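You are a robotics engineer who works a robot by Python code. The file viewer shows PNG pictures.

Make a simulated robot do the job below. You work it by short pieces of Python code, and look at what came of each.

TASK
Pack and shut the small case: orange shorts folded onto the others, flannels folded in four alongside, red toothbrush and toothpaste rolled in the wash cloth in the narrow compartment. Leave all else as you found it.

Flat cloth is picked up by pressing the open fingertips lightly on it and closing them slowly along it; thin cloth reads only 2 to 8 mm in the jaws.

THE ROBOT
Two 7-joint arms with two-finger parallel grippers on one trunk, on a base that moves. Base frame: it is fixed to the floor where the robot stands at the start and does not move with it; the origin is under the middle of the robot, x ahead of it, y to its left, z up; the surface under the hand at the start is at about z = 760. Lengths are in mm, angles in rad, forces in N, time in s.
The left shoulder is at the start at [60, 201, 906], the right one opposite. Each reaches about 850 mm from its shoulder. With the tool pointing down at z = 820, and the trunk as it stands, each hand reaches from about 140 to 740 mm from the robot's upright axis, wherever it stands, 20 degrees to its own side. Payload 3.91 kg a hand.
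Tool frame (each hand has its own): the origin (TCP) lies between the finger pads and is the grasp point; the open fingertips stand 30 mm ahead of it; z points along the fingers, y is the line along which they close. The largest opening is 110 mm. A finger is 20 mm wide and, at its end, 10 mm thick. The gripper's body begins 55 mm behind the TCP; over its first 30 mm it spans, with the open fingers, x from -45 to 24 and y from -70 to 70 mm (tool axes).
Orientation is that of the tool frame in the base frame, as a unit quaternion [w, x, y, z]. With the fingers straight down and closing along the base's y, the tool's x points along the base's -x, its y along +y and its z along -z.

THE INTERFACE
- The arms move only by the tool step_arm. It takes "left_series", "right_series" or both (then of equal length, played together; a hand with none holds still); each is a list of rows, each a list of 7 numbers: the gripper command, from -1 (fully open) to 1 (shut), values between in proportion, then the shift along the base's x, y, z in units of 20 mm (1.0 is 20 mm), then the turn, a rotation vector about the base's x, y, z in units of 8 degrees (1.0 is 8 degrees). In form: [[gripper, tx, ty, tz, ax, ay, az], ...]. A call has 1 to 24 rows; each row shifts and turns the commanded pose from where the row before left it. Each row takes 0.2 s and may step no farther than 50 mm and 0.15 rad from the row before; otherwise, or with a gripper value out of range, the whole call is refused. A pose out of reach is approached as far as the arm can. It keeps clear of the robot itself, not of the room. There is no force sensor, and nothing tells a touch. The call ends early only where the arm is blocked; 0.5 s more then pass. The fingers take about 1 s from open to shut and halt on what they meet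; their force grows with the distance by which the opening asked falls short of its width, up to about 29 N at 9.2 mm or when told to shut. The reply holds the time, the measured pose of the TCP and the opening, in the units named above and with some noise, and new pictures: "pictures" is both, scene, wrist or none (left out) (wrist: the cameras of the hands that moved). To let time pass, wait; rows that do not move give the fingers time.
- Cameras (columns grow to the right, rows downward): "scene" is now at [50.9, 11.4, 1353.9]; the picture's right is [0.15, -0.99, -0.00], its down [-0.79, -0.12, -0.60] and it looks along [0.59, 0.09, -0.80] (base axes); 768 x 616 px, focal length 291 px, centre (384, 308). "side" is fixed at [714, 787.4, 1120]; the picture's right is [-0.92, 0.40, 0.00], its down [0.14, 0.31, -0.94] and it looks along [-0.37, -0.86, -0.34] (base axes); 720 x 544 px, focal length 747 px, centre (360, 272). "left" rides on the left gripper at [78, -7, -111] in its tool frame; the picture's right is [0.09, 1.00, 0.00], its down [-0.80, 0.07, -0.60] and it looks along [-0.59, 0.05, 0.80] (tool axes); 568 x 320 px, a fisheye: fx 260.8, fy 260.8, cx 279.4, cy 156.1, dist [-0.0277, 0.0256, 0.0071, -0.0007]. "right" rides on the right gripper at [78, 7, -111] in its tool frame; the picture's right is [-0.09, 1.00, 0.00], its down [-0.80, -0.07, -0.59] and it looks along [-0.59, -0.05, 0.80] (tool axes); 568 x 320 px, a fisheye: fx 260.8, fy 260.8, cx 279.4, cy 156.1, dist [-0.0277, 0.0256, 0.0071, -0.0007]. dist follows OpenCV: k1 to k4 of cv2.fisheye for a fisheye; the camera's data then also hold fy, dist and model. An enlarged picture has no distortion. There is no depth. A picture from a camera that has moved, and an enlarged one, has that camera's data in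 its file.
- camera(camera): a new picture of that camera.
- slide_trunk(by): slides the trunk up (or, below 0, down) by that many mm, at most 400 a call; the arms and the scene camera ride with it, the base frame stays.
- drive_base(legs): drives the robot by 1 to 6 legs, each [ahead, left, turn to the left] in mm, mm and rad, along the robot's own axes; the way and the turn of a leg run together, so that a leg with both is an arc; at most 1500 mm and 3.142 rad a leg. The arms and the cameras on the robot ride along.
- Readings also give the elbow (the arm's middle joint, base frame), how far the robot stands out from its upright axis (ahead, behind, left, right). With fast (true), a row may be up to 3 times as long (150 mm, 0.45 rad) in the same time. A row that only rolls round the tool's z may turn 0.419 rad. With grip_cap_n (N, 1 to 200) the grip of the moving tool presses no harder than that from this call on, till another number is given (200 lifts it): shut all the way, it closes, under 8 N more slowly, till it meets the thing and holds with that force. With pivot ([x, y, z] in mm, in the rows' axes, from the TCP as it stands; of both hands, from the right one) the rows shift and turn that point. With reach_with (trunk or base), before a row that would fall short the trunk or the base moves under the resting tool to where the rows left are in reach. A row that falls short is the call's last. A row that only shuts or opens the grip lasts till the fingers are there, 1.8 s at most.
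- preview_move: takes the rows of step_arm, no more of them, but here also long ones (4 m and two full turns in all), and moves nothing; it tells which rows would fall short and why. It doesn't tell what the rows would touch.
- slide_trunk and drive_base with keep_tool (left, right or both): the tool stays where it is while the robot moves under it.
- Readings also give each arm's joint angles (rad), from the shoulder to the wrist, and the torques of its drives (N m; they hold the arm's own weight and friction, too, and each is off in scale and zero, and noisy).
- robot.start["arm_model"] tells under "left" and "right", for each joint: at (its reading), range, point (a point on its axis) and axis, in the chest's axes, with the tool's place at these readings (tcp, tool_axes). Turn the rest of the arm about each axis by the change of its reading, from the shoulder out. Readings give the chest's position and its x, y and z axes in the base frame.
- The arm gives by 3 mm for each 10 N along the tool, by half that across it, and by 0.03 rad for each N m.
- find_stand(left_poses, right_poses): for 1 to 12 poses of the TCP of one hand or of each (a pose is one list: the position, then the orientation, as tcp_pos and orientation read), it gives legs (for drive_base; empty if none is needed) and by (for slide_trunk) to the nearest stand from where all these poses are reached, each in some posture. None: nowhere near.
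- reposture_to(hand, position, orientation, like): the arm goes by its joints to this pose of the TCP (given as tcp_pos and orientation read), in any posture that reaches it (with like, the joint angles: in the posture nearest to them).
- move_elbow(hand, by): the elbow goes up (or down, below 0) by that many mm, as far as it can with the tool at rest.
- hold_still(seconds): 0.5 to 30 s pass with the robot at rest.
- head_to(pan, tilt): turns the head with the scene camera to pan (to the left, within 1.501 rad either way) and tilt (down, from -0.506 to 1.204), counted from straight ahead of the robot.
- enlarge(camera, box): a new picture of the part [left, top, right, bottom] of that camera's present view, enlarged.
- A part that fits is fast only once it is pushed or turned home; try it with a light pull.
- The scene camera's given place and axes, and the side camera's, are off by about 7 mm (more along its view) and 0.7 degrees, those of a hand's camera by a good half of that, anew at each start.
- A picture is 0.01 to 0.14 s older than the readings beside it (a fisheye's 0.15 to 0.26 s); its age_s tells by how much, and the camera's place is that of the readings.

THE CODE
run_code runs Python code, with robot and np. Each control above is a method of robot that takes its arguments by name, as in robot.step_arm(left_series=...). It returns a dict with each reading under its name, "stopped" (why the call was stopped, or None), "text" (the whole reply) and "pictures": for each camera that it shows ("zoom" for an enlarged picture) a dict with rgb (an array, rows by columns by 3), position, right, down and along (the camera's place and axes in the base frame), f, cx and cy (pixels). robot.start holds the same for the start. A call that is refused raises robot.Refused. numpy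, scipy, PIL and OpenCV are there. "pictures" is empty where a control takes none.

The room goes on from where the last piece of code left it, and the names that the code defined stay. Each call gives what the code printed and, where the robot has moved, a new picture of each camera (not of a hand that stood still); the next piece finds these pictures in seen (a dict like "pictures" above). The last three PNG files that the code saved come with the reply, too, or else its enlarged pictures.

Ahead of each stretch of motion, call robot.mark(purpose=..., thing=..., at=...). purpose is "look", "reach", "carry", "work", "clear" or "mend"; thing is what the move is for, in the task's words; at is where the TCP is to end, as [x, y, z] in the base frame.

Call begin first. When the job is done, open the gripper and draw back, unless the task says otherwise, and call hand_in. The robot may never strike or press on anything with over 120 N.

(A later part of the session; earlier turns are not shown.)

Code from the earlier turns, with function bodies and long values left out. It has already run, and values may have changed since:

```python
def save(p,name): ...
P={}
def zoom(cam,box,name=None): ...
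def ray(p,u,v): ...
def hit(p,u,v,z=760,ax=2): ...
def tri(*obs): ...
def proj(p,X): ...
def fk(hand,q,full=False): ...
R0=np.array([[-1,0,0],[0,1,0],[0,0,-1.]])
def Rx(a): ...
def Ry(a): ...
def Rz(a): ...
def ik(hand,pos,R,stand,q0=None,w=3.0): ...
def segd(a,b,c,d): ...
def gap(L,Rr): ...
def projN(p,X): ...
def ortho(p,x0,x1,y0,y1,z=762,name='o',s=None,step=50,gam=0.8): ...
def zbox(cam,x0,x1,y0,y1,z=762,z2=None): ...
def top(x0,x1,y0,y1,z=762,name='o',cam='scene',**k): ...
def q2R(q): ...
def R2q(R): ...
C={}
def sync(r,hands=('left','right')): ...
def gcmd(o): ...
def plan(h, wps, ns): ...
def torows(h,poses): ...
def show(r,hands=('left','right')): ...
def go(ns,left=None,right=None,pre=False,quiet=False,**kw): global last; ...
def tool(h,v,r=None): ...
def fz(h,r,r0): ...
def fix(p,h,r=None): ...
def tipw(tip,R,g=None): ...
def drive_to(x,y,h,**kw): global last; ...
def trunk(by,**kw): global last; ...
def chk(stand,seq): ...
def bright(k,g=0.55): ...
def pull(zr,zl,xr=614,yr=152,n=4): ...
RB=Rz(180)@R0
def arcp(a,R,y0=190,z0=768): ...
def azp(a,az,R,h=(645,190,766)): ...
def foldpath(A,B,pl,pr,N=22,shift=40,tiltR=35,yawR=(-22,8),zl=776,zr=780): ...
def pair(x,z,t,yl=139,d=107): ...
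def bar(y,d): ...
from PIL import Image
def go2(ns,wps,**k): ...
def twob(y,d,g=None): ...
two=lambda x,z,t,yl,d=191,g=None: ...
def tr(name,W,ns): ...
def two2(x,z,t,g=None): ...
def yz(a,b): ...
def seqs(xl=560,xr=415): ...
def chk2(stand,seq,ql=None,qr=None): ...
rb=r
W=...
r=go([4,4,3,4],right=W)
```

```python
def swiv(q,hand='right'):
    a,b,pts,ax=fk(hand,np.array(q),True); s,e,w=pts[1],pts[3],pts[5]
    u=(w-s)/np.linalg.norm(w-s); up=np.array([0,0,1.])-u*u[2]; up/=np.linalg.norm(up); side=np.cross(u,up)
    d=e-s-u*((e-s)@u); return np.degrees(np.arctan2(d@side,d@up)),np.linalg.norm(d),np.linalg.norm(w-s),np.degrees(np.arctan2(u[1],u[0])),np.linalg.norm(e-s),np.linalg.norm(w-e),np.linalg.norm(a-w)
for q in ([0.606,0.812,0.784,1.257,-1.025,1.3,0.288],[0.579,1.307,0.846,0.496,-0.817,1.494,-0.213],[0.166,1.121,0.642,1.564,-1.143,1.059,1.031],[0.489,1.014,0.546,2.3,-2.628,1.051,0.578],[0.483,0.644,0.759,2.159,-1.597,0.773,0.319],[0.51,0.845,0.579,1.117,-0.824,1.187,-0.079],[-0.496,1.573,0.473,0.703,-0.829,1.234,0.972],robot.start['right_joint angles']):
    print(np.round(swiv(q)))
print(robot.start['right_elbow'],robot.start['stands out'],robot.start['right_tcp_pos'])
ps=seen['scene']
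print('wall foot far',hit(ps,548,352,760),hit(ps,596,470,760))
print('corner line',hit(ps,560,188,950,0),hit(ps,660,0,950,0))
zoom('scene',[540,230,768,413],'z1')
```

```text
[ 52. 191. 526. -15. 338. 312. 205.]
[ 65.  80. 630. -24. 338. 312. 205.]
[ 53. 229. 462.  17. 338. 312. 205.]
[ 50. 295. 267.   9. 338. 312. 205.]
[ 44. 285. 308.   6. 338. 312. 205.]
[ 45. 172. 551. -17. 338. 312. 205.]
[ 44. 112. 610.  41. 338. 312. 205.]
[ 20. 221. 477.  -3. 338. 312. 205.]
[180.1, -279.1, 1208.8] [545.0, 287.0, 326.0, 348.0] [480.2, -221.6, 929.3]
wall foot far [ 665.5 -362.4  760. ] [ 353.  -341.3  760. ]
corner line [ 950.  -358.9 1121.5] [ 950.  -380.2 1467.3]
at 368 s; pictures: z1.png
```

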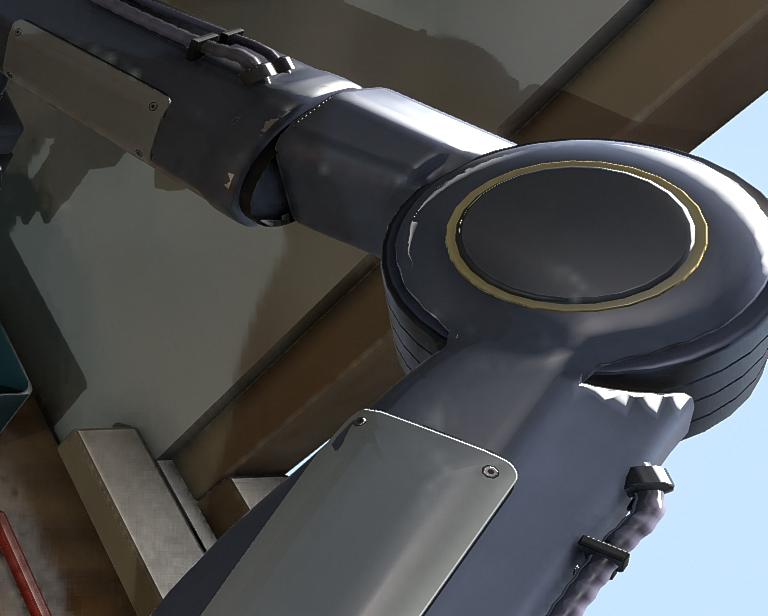

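```python
st2=(115,195,-50,137)
chk2(st2,[('keep',(614,341,980),Rz(-125)@R0,(640,-60,925),Ry(-15)@R0)]+seqs(),[-0.3,0.9,0,1.4,0,0.8,-2.3],[0.4,1.0,0.8,1.2,-1,1.3,0.2])
robot.mark(purpose='reach',thing='red toothbrush',at=[505,-285,793])
r=go([6],right=[tipw((640,-60,925),Ry(-15)@R0,46)]); print(r['stands out'])
```

```text
keep 0 0 gap 260 [ 0.5 -0.2 -0.4  2.  -0.3  1.1 -2.1] [-0.5  1.4  0.8  0.8 -1.1  1.3  0.3] elR [ 277. -135. 1161.]
   items 0 0 gap 139 [-0.2  0.7 -0.1  2.2 -0.8  0.4 -1.4] [-0.   1.4  0.7  1.  -1.4  1.3  0.1] elR [ 210. -242. 1091.]
   edgeR 0 0 gap 15 [-0.2  1.3 -0.1  0.9 -0.3  1.  -1.9] [ 0.2  1.3  0.7  1.4 -1.2  1.2  0.1] elR [ 132. -282. 1122.]
   overR 0 0 gap 15 [-0.2  0.9 -0.1  1.3 -0.3  1.  -1.9] [ 0.1  1.1  0.8  1.6 -1.1  1.2  0.3] elR [ 133. -256. 1188.]
   landR 0 0 gap 15 [ 0.   0.8 -0.   1.9 -0.1  0.1 -2.2] [-0.2  1.3  0.8  1.7 -1.6  1.4  0.9] elR [ 226. -213. 1142.]
   edgeL 0 0 gap 15 [-0.   0.8 -0.1  1.9 -0.6  0.5 -1.8] [-0.1  1.3  0.8  1.7 -1.4  1.1  0.8] elR [ 222. -221. 1130.]
   overL 0 0 gap 15 [-0.2  0.7 -0.   1.5 -0.4  1.  -1.9] [-0.   1.   0.9  1.7 -1.1  1.3  0.4] elR [ 146. -237. 1209.]
   landL 0 0 gap 15 [-0.2  1.4 -0.   0.6 -0.5  1.6 -1.9] [ 0.2  1.3  0.8  1.3 -0.8  1.2 -0.1] elR [ 122. -290. 1106.]
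right at [629.6, -61.1, 955.3] err [-2.6 -1.1  1.3] rot [-0.2  0.1 -0.3] open 45.7 
   q [0.599, 0.511, 0.873, 1.929, -1.037, 0.937, 0.808] tau [-3.31, -11.01, 4.15, -3.9, -0.05, -0.08, -0.08] el [359.5, -241.0, 1289.8]
t 369.6 stopped None base [161.1, 150.6, 0.009] chest z 1044.4
[514.0, 287.0, 361.0, 469.0]
at 370 s; pictures: scene, right, side
```

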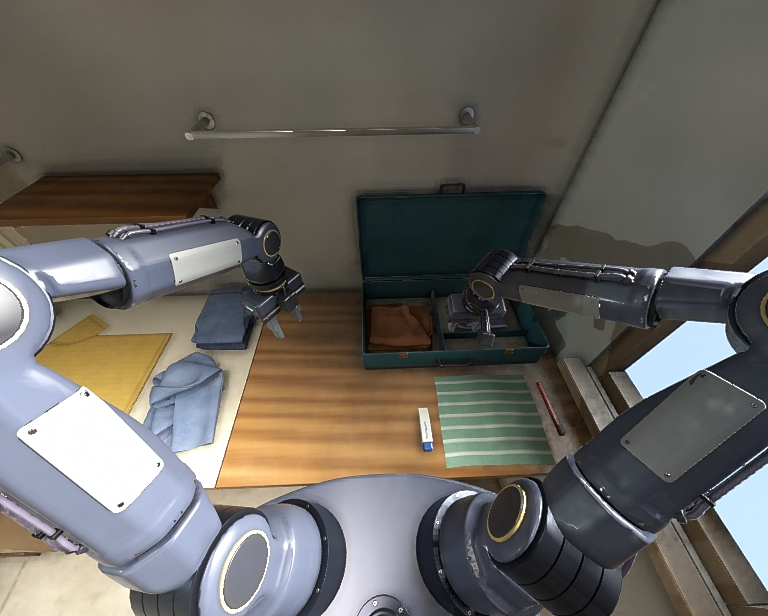

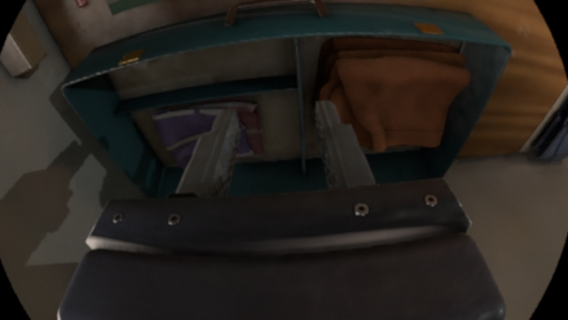

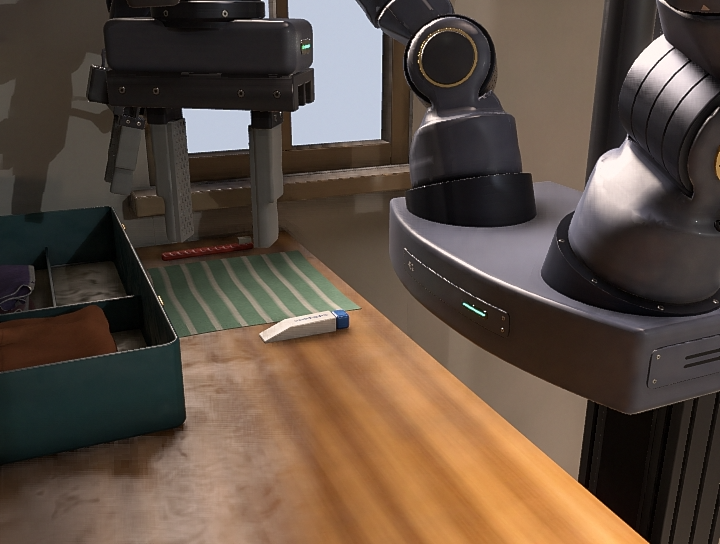

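```python
top(340,640,-360,80,761,'o2',step=25)
robot.mark(purpose='reach',thing='toothpaste',at=[460,32,793])
r=go([8],left=[tipw((545,130,890),Rz(-160)@R0,50)],quiet=True)
Ck={k:list(v) for k,v in C.items()}; rk=r
r=drive_to(115,195,np.radians(-50),keep_tool='both'); print(r['stands out'])
for h in ('left','right'): print(h,np.array(r[h+'_tcp_pos'])-np.array(rk[h+'_tcp_pos']))
Image.open('o2.png').save('a1.png')
```

```text
o2 px->mm: x=640-row/2.273, y=80-col/2.273
left at [543.1, 130.4, 919.4] err [0. 0. 0.] rot [0. 0. 0.] open 49.4 
   q [0.101, 0.157, -0.11, 2.234, -0.494, 0.735, -1.758] tau [-2.48, -6.25, 1.37, -4.33, 0.0, 0.0, -0.07] el [432.4, 311.0, 1358.1]
right at [631.5, -58.9, 955.1] err [0. 0. 0.] rot [0. 0. 0.] open 45.7 
   q [-0.456, 1.36, 0.871, 0.838, -1.14, 1.302, 0.269] tau [-5.43, -18.61, 4.14, -3.12, -0.07, -0.3, -0.06] el [274.0, -135.9, 1159.9]
t 379.3 stopped None base [112.2, 194.7, -0.878] chest z 1043.7
[575.0, 287.0, 390.0, 294.0]
left [-0.4  2.2 -0.1]
right [ 1.9  3.8 -0.3]
at 379 s; pictures: scene, left, side, o2.png, a1.png
```

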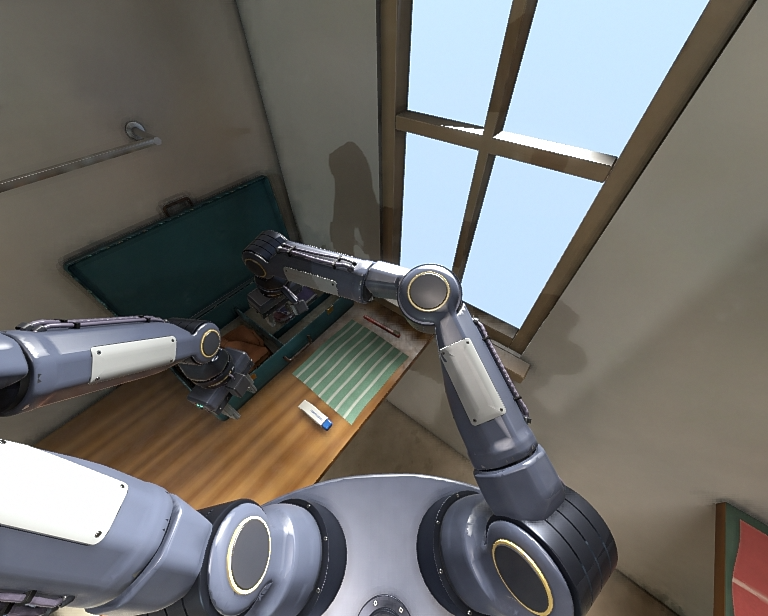

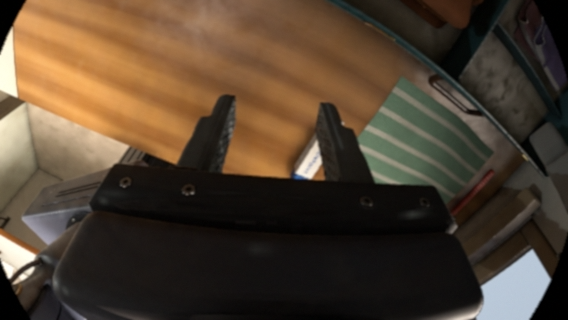

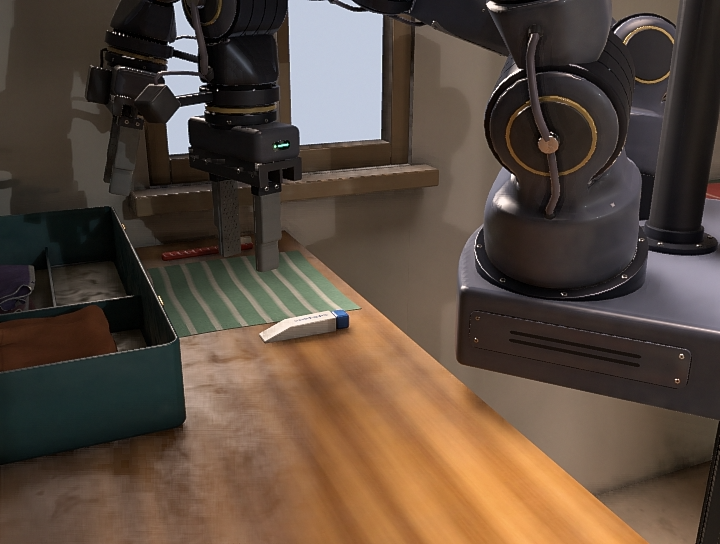

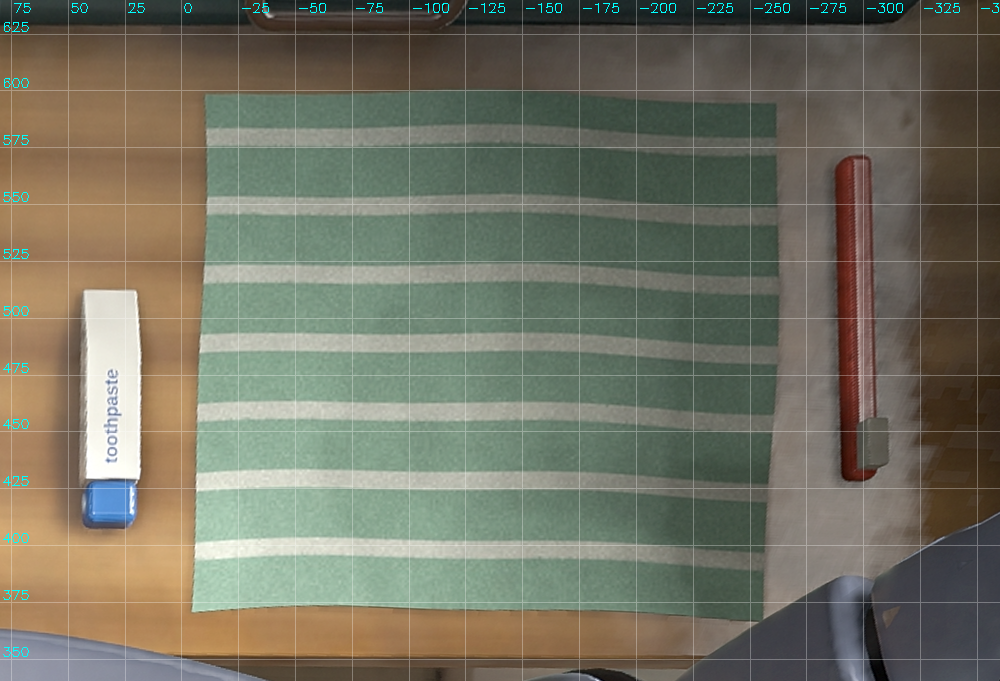

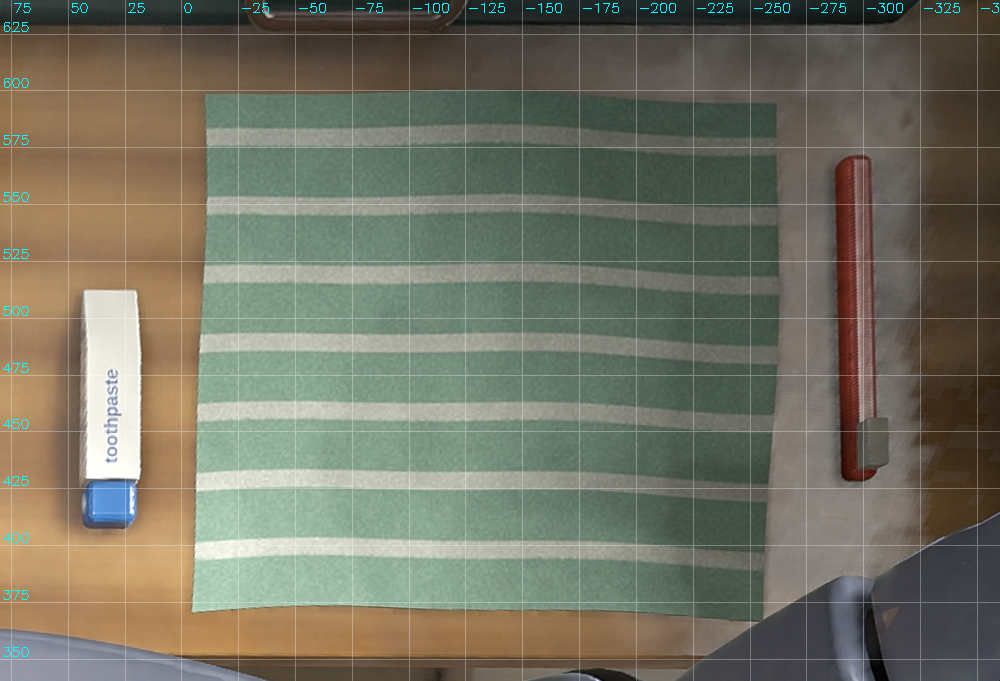

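```python
P['zold']=P['z1']
top(340,640,-400,80,761,'o2',step=25)
zoom('scene',[350,280,430,344],'z1'); bright('z1',0.7)
Lw=[tipw((470,50,850),Rz(-178)@R0,50),tipw((458,35,815),RB,50)]
Rw=[tipw((545,-225,890),Ry(-5)@Rx(-5)@R0,36),tipw((497,-288,815),Rx(-7)@R0,34)]
go([6,5],left=Lw,right=Rw,pre=True)
```

```text
o2 px->mm: x=640-row/2.083, y=80-col/2.083
left max step 26.0 mm 0.053 rad
right max step 38.6 mm 0.032 rad
every row is in reach
at 379 s; pictures: scene, side, o2.png, z1.png
```

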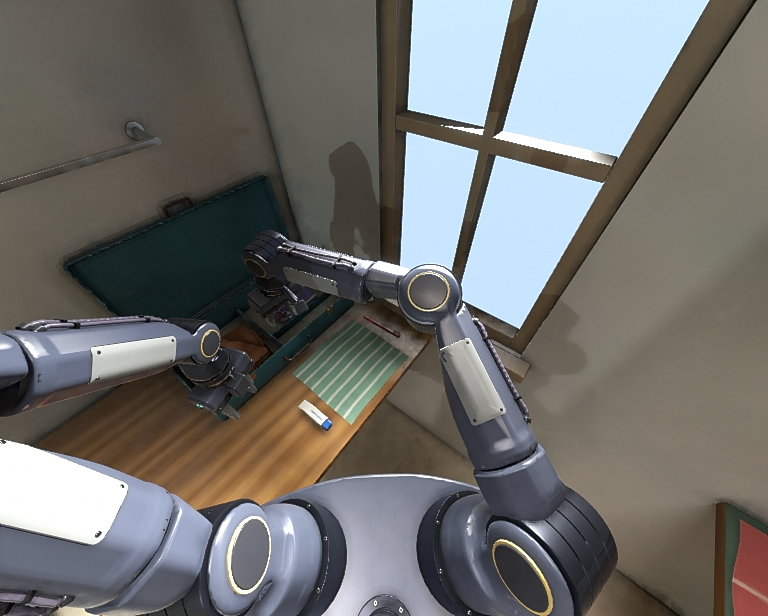

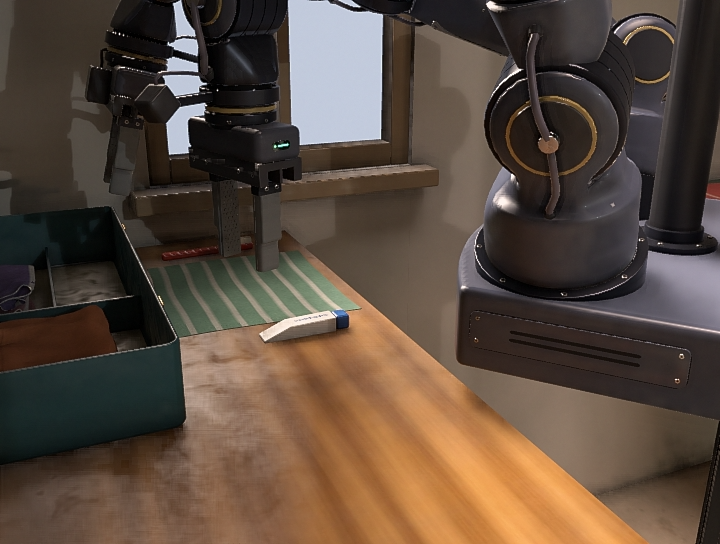

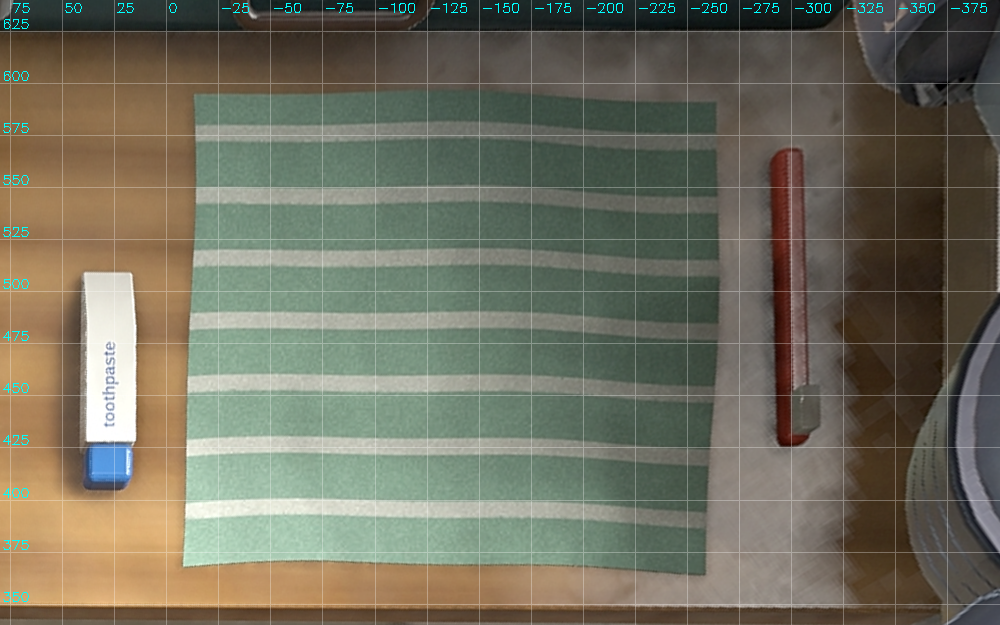

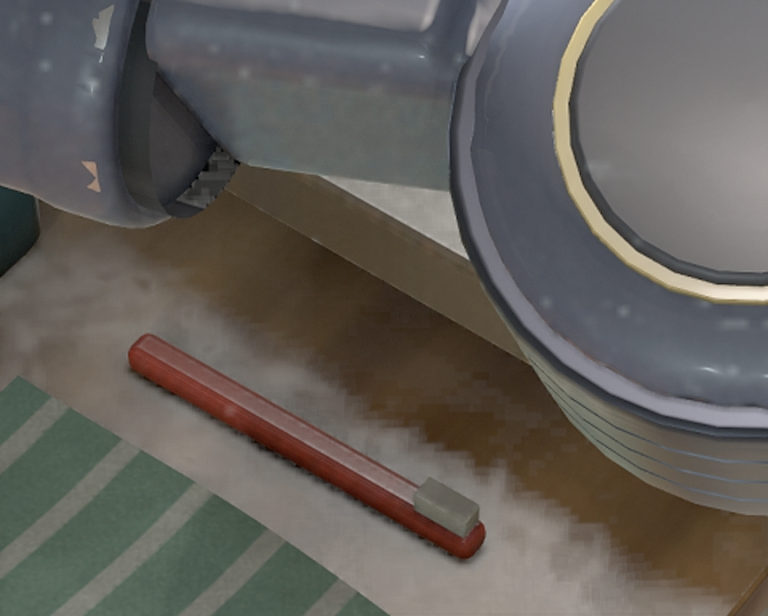

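```python
robot.mark(purpose='reach',thing='toothpaste and red toothbrush',at=[493,-286,793])
r=go([6,5],left=Lw,right=Rw); print(r['stands out']); r0=r
pl=fix(robot.camera(camera='left')['pictures']['left'],'left'); pr=fix(robot.camera(camera='right')['pictures']['right'],'right')
ortho(pl,390,560,-40,110,778,'o3',step=10,s=5); ortho(pr,400,590,-380,-220,766,'o4',step=10,s=5)
zoom('side',[130,170,330,320],'z2'); bright('z2',0.7)
```

```text
left at [457.6, 35.7, 845.9] err [-0.4  0.7  0.9] rot [0.1 0.2 0. ] open 49.4 
   q [-0.173, 0.555, -0.038, 2.248, -0.723, 0.501, -1.464] tau [-2.71, -9.73, 1.26, -2.82, 0.08, 0.0, -0.12] el [470.3, 189.4, 1325.9]
right at [496.6, -284.7, 846.2] err [-0.4 -0.4  1.4] rot [ 0.3 -0.1  0. ] open 34.9 
   q [-0.028, 1.316, 0.731, 1.012, -1.216, 1.312, -0.014] tau [-6.61, -17.91, 4.34, -2.86, -0.09, 0.11, -0.1] el [193.8, -245.8, 1129.4]
t 382.1 stopped None base [112.2, 194.7, -0.878] chest z 1043.1
[666.0, 287.0, 336.0, 302.0]
o3 px->mm: x=560-row/5.000, y=110-col/5.000
o4 px->mm: x=590-row/5.000, y=-220-col/5.000
at 382 s; pictures: scene, right, left, side, o3.png, o4.png, z2.png
```

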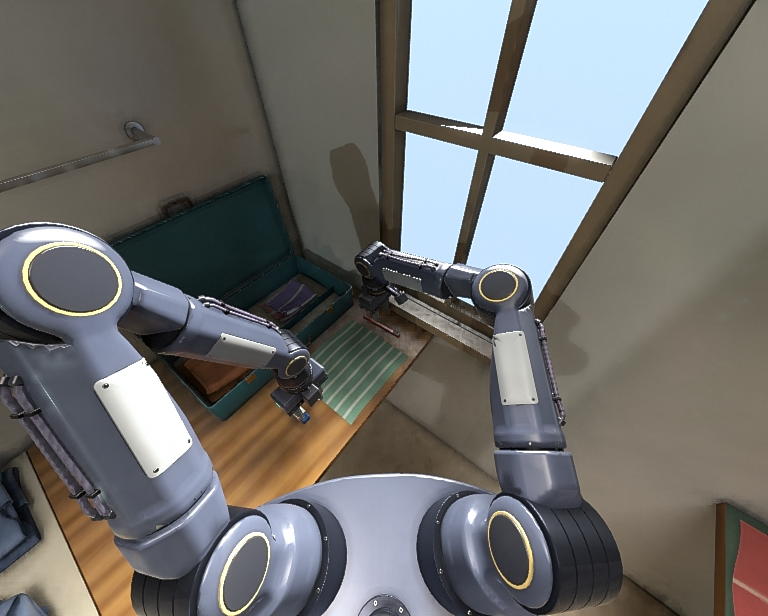

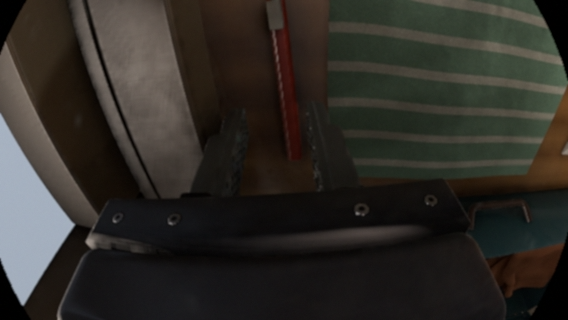

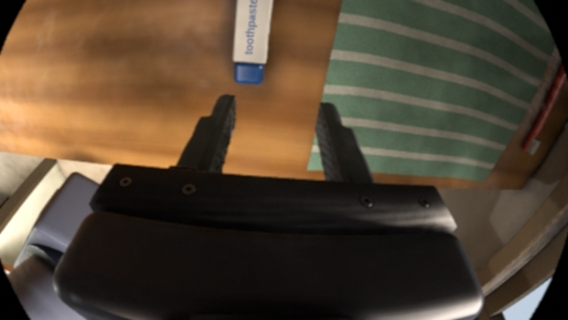

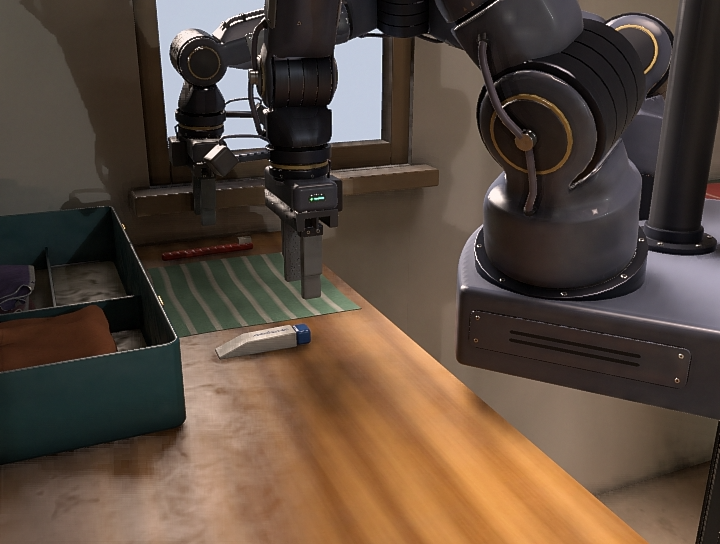

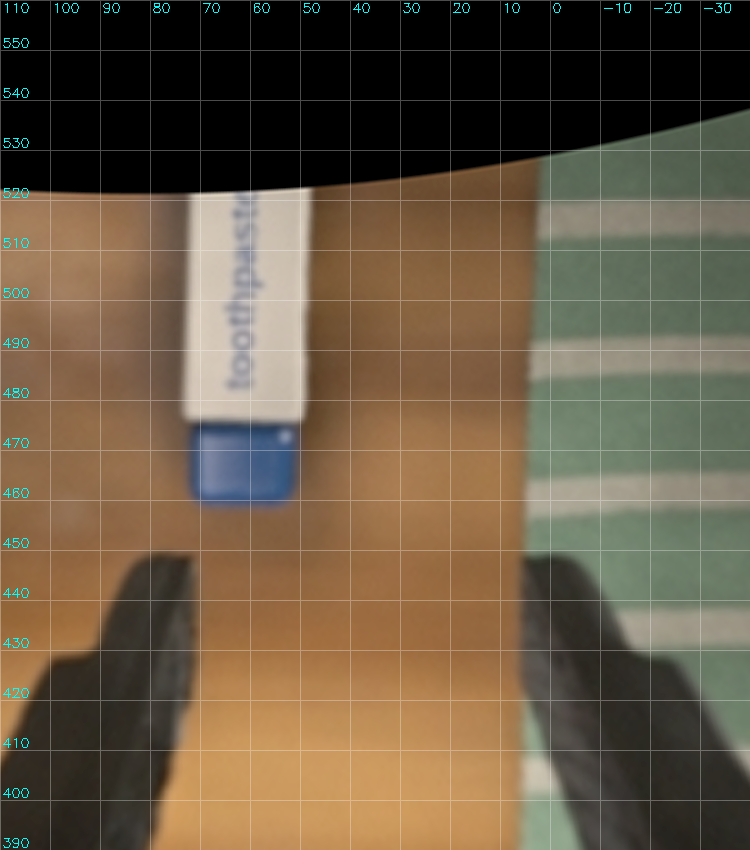

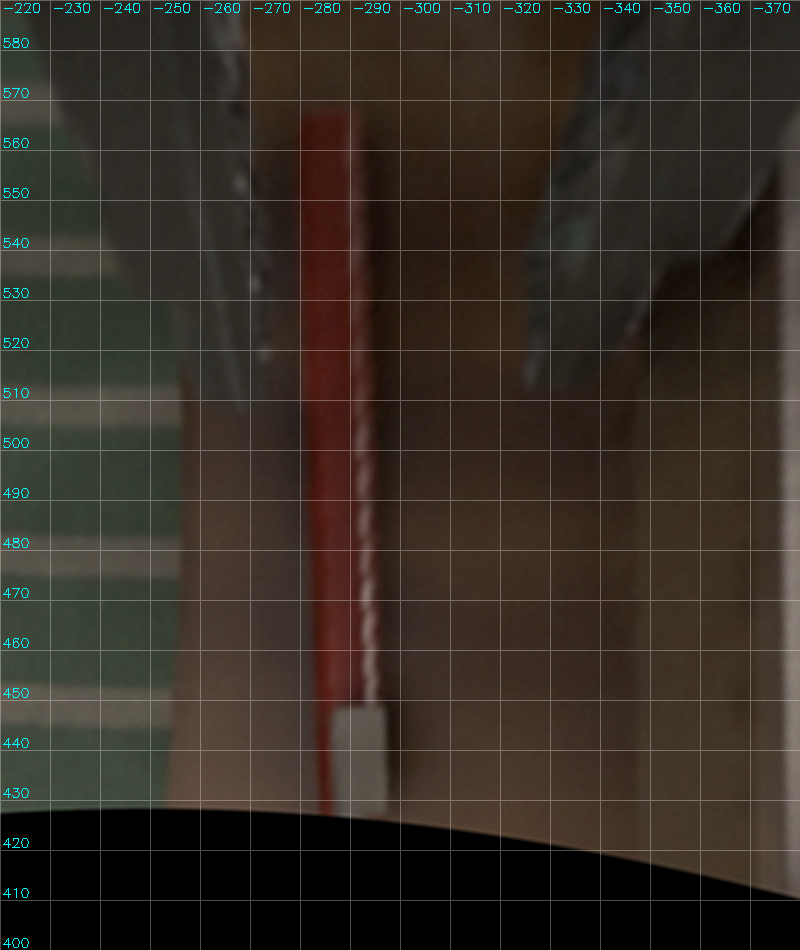

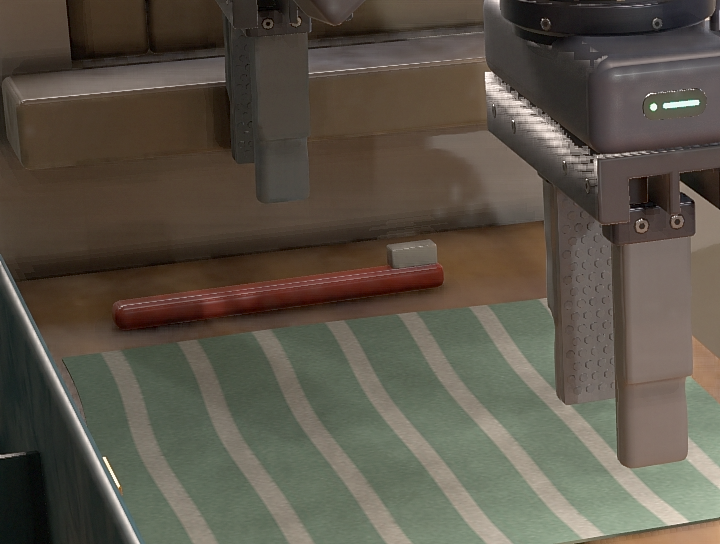

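```python
top(340,700,-360,130,770,'o2',step=25)
zoom('side',[200,300,330,398],'z3')
for uv in [(84,333)]: pass
zr=fix(zoom('right',[100,0,280,180],'z4'),'right'); bright('z4',0.6)
```

```text
o2 px->mm: x=700-row/2.041, y=130-col/2.041
at 382 s; pictures: o2.png, z3.png, z4.png
```

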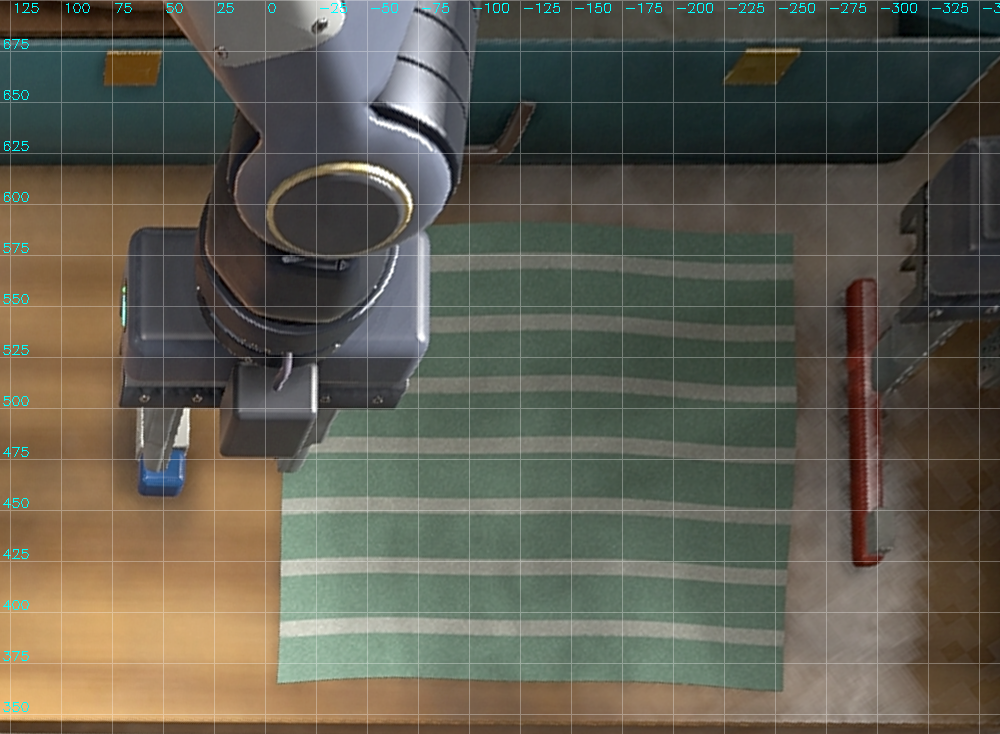

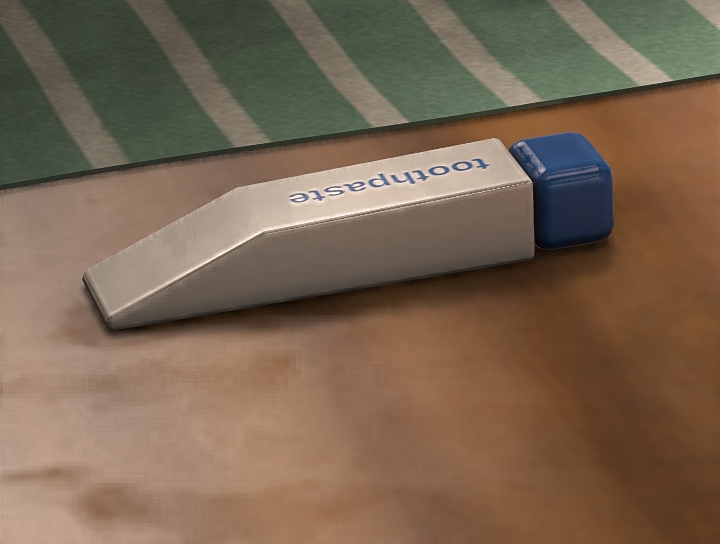

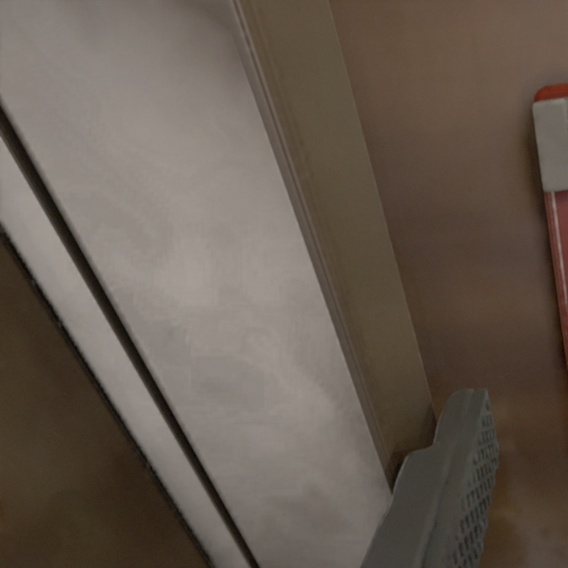

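```python
for uv in [(84,283),(112,330),(534,260),(612,237)]: print(hit(P['z3'],*uv,760))
print('sill top front',yz((zr,315,255),(P['z2'],400,68)), yz((zr,315,255),(P['z1'],400,222)))
print('sill bottom front',yz((zr,392,255),(P['z2'],400,141)), yz((zr,392,255),(P['z1'],400,288)))
print('sill back',hit(zr,90,270,838), 'frame',hit(zr,70,340,838))
```

```text
[567.5  49.4 760. ]
[567.2  71.7 760. ]
[482.8  74.6 760. ]
[465.   70.8 760. ]
sill top front (array([ 444.7, -329.8,  843.8]), array([ 433.4, -329.8,  843.8])) (array([ 434.9, -303.9,  888.4]), array([ 463.9, -303.9,  888.4]))
sill bottom front (array([ 453. , -328.2,  811.9]), array([ 435.6, -328.2,  811.9])) (array([ 445.1, -313. ,  846.4]), array([ 469.4, -313. ,  846.4]))
sill back [ 446.  -386.4  838. ] frame [ 461.2 -402.   838. ]
at 382 s; pictures: none, as the robot has not moved
```

```python
RT=Rz(-1.5)@RB; RBr=Rz(2)@Rx(-8)@R0
robot.mark(purpose='reach',thing='toothpaste and red toothbrush',at=[505,58,794])
r=go([4,4],left=[tipw((505,57.5,798),RT,50),tipw((505,57.5,764),RT,50)],right=[tipw((494,-288,782),RBr,30),tipw((493.5,-288,762.3),RBr,28)]); r1=r
print(fz('left',r,r0),fz('right',r,r0))
zoom('side',[130,170,330,320],'z2'); bright('z2',0.7)
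```

```text
left at [504.4, 57.9, 794.4] err [-0.6  0.4  0.4] rot [ 0.2 -0.1  0. ] open 49.4 
   q [-0.04, 0.682, -0.145, 2.199, -0.846, 0.353, -1.553] tau [-3.37, -10.92, 1.21, -1.77, 0.05, 0.0, -0.07] el [504.1, 168.6, 1291.0]
right at [492.5, -284.2, 793.5] err [-0.9 -0.4  1.5] rot [-0.1 -0.1 -0.2] open 28.7 
   q [-0.01, 1.379, 0.67, 1.045, -1.264, 1.206, 0.0] tau [-5.96, -17.08, 3.98, -2.46, -0.04, 0.28, -0.14] el [195.4, -247.2, 1106.7]
t 384.4 stopped None base [112.2, 194.7, -0.878] chest z 1043.2
[-2.7 -0.1  6.6] [-0.8 -0.7 -1.4]
at 384 s; pictures: scene, right, left, side, z2.png
```

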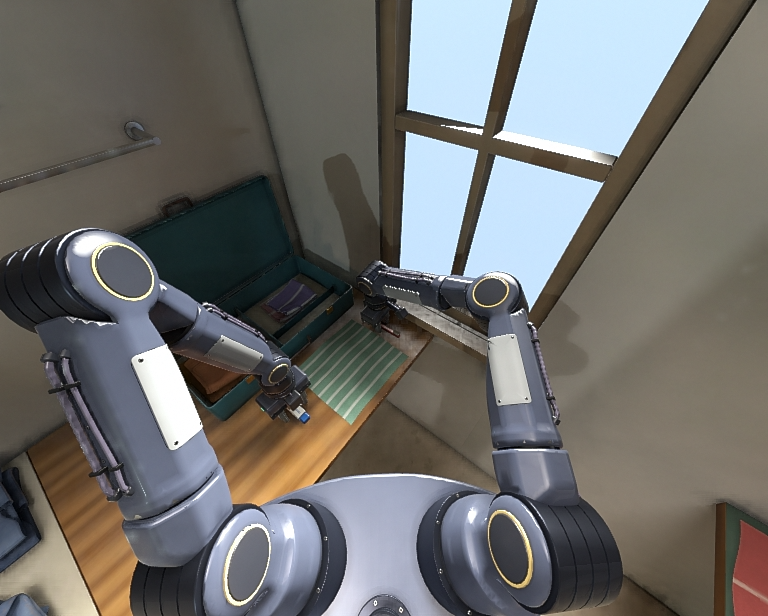

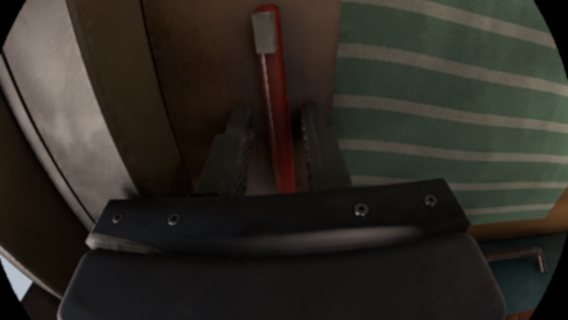

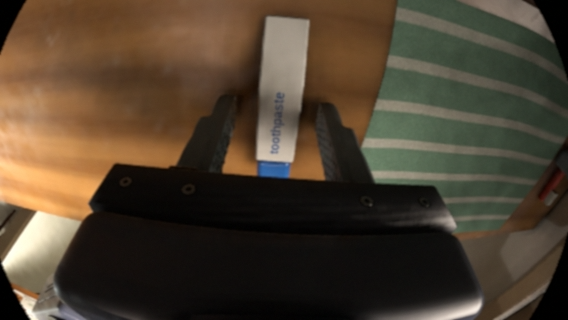

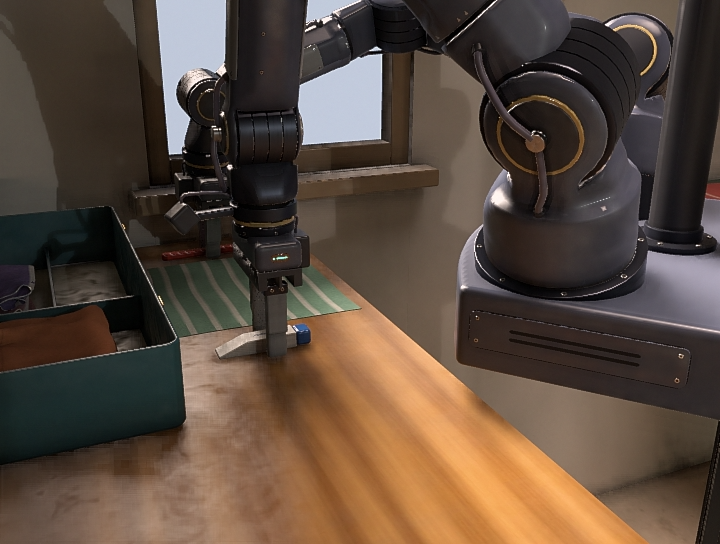

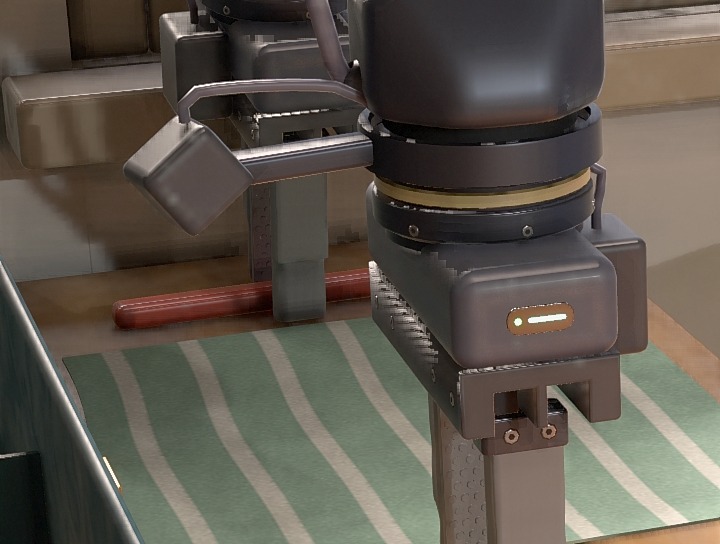

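```python
r=go([2],left=[(None,None,0)],right=[(C['right'][0]+[0,0,-0.8],None,0)],grip_cap_n=15,quiet=True)
r=go([1],left=[(None,None,0)],right=[(None,None,0)],quiet=True)
print(r['left_opening'],r['right_opening'])
if 19<r['left_opening']<28 and 8<r['right_opening']<17:
    robot.mark(purpose='carry',thing='toothpaste',at=[480,-100,795.5])
    r=go([3,6,3],left=[tipw((503,48,800),RT),tipw((481,-95,795),RT),tipw((480,-100,765.5),RT)],
       right=[tipw((492,-284,795),RBr),tipw((470,-272,835),Rz(1)@Rx(-4)@R0),tipw((468,-270,840),Rx(-3)@R0)]); r2=r
```

```text
23.4 12.3
left at [478.9, -98.7, 796.0] err [-1.1  1.3  0.5] rot [0.  0.  0.1] open 23.4 
   q [-0.185, 0.923, 0.047, 1.765, -0.665, 0.641, -1.501] tau [-4.97, -14.47, 1.79, -3.19, -0.04, -0.17, -0.02] el [495.4, 88.9, 1251.6]
right at [467.7, -268.6, 870.4] err [-0.3 -0.2  0.4] rot [0.3 0.1 0.1] open 12.3 
   q [0.031, 1.211, 0.763, 1.161, -1.136, 1.328, 0.005] tau [-6.6, -17.25, 4.93, -2.48, -0.04, 0.02, 0.0] el [161.1, -256.5, 1153.6]
t 389.9 stopped None base [112.2, 194.7, -0.878] chest z 1042.7
at 390 s; pictures: scene, right, left, side
```

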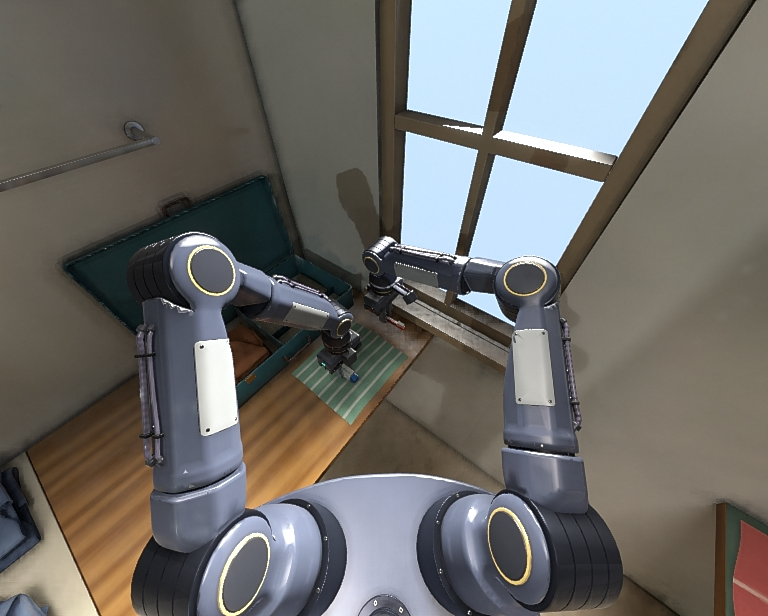

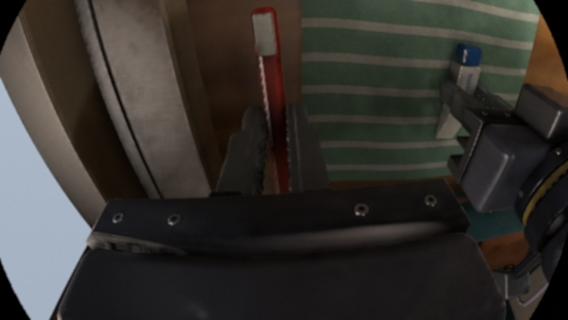

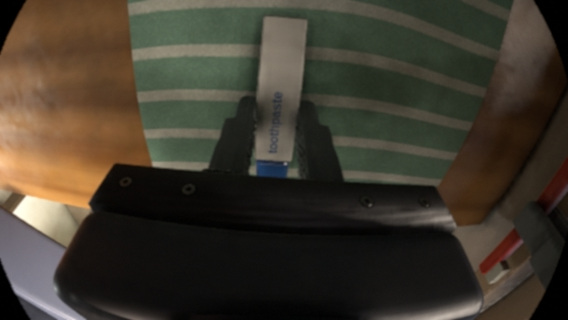

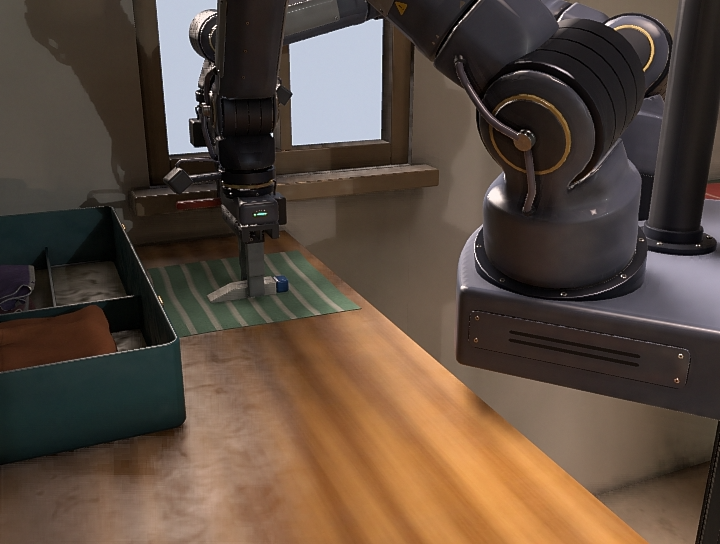

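```python
robot.mark(purpose='clear',thing='toothpaste',at=[552,65,850])
r=go([3,2],left=[tipw((480,-100,767),RT,38),tipw((482,-96,800),RT,38)],quiet=True)
robot.mark(purpose='carry',thing='red toothbrush',at=[477,-99,812.5])
Rb2=Rz(-1.5)@R0
r=go([6,4],left=[tipw((545,55,820),RB,32),tipw((552,65,820),RB,32)],right=[tipw((475,-135,825),Rb2),tipw((477.5,-99,794),Rb2)]); r3=r
pr=fix(robot.camera(camera='right')['pictures']['right'],'right')
ortho(pr,400,570,-160,-40,779,'o4',step=10,s=5)
zoom('side',[170,230,330,350],'z2'); bright('z2',0.7)
```

```text
left at [550.7, 65.9, 850.5] err [-1.3  0.9  0.5] rot [-0.1  0.5 -0.1] open 32.1 
   q [0.15, 0.497, 0.01, 2.108, -0.658, 0.588, -1.848] tau [-3.77, -10.92, 1.39, -3.09, 0.01, -0.11, 0.0] el [503.9, 234.1, 1317.1]
right at [476.9, -100.3, 823.2] err [-0.6 -1.3 -0.8] rot [0.2 0.1 0. ] open 12.3 
   q [-0.134, 1.295, 0.756, 1.429, -1.178, 1.192, 0.464] tau [-5.67, -16.39, 5.44, -1.84, 0.02, 0.03, -0.02] el [209.6, -222.8, 1145.1]
t 394.8 stopped None base [112.2, 194.7, -0.878] chest z 1043.4
o4 px->mm: x=570-row/5.000, y=-40-col/5.000
at 395 s; pictures: scene, right, left, side, o4.png, z2.png
```

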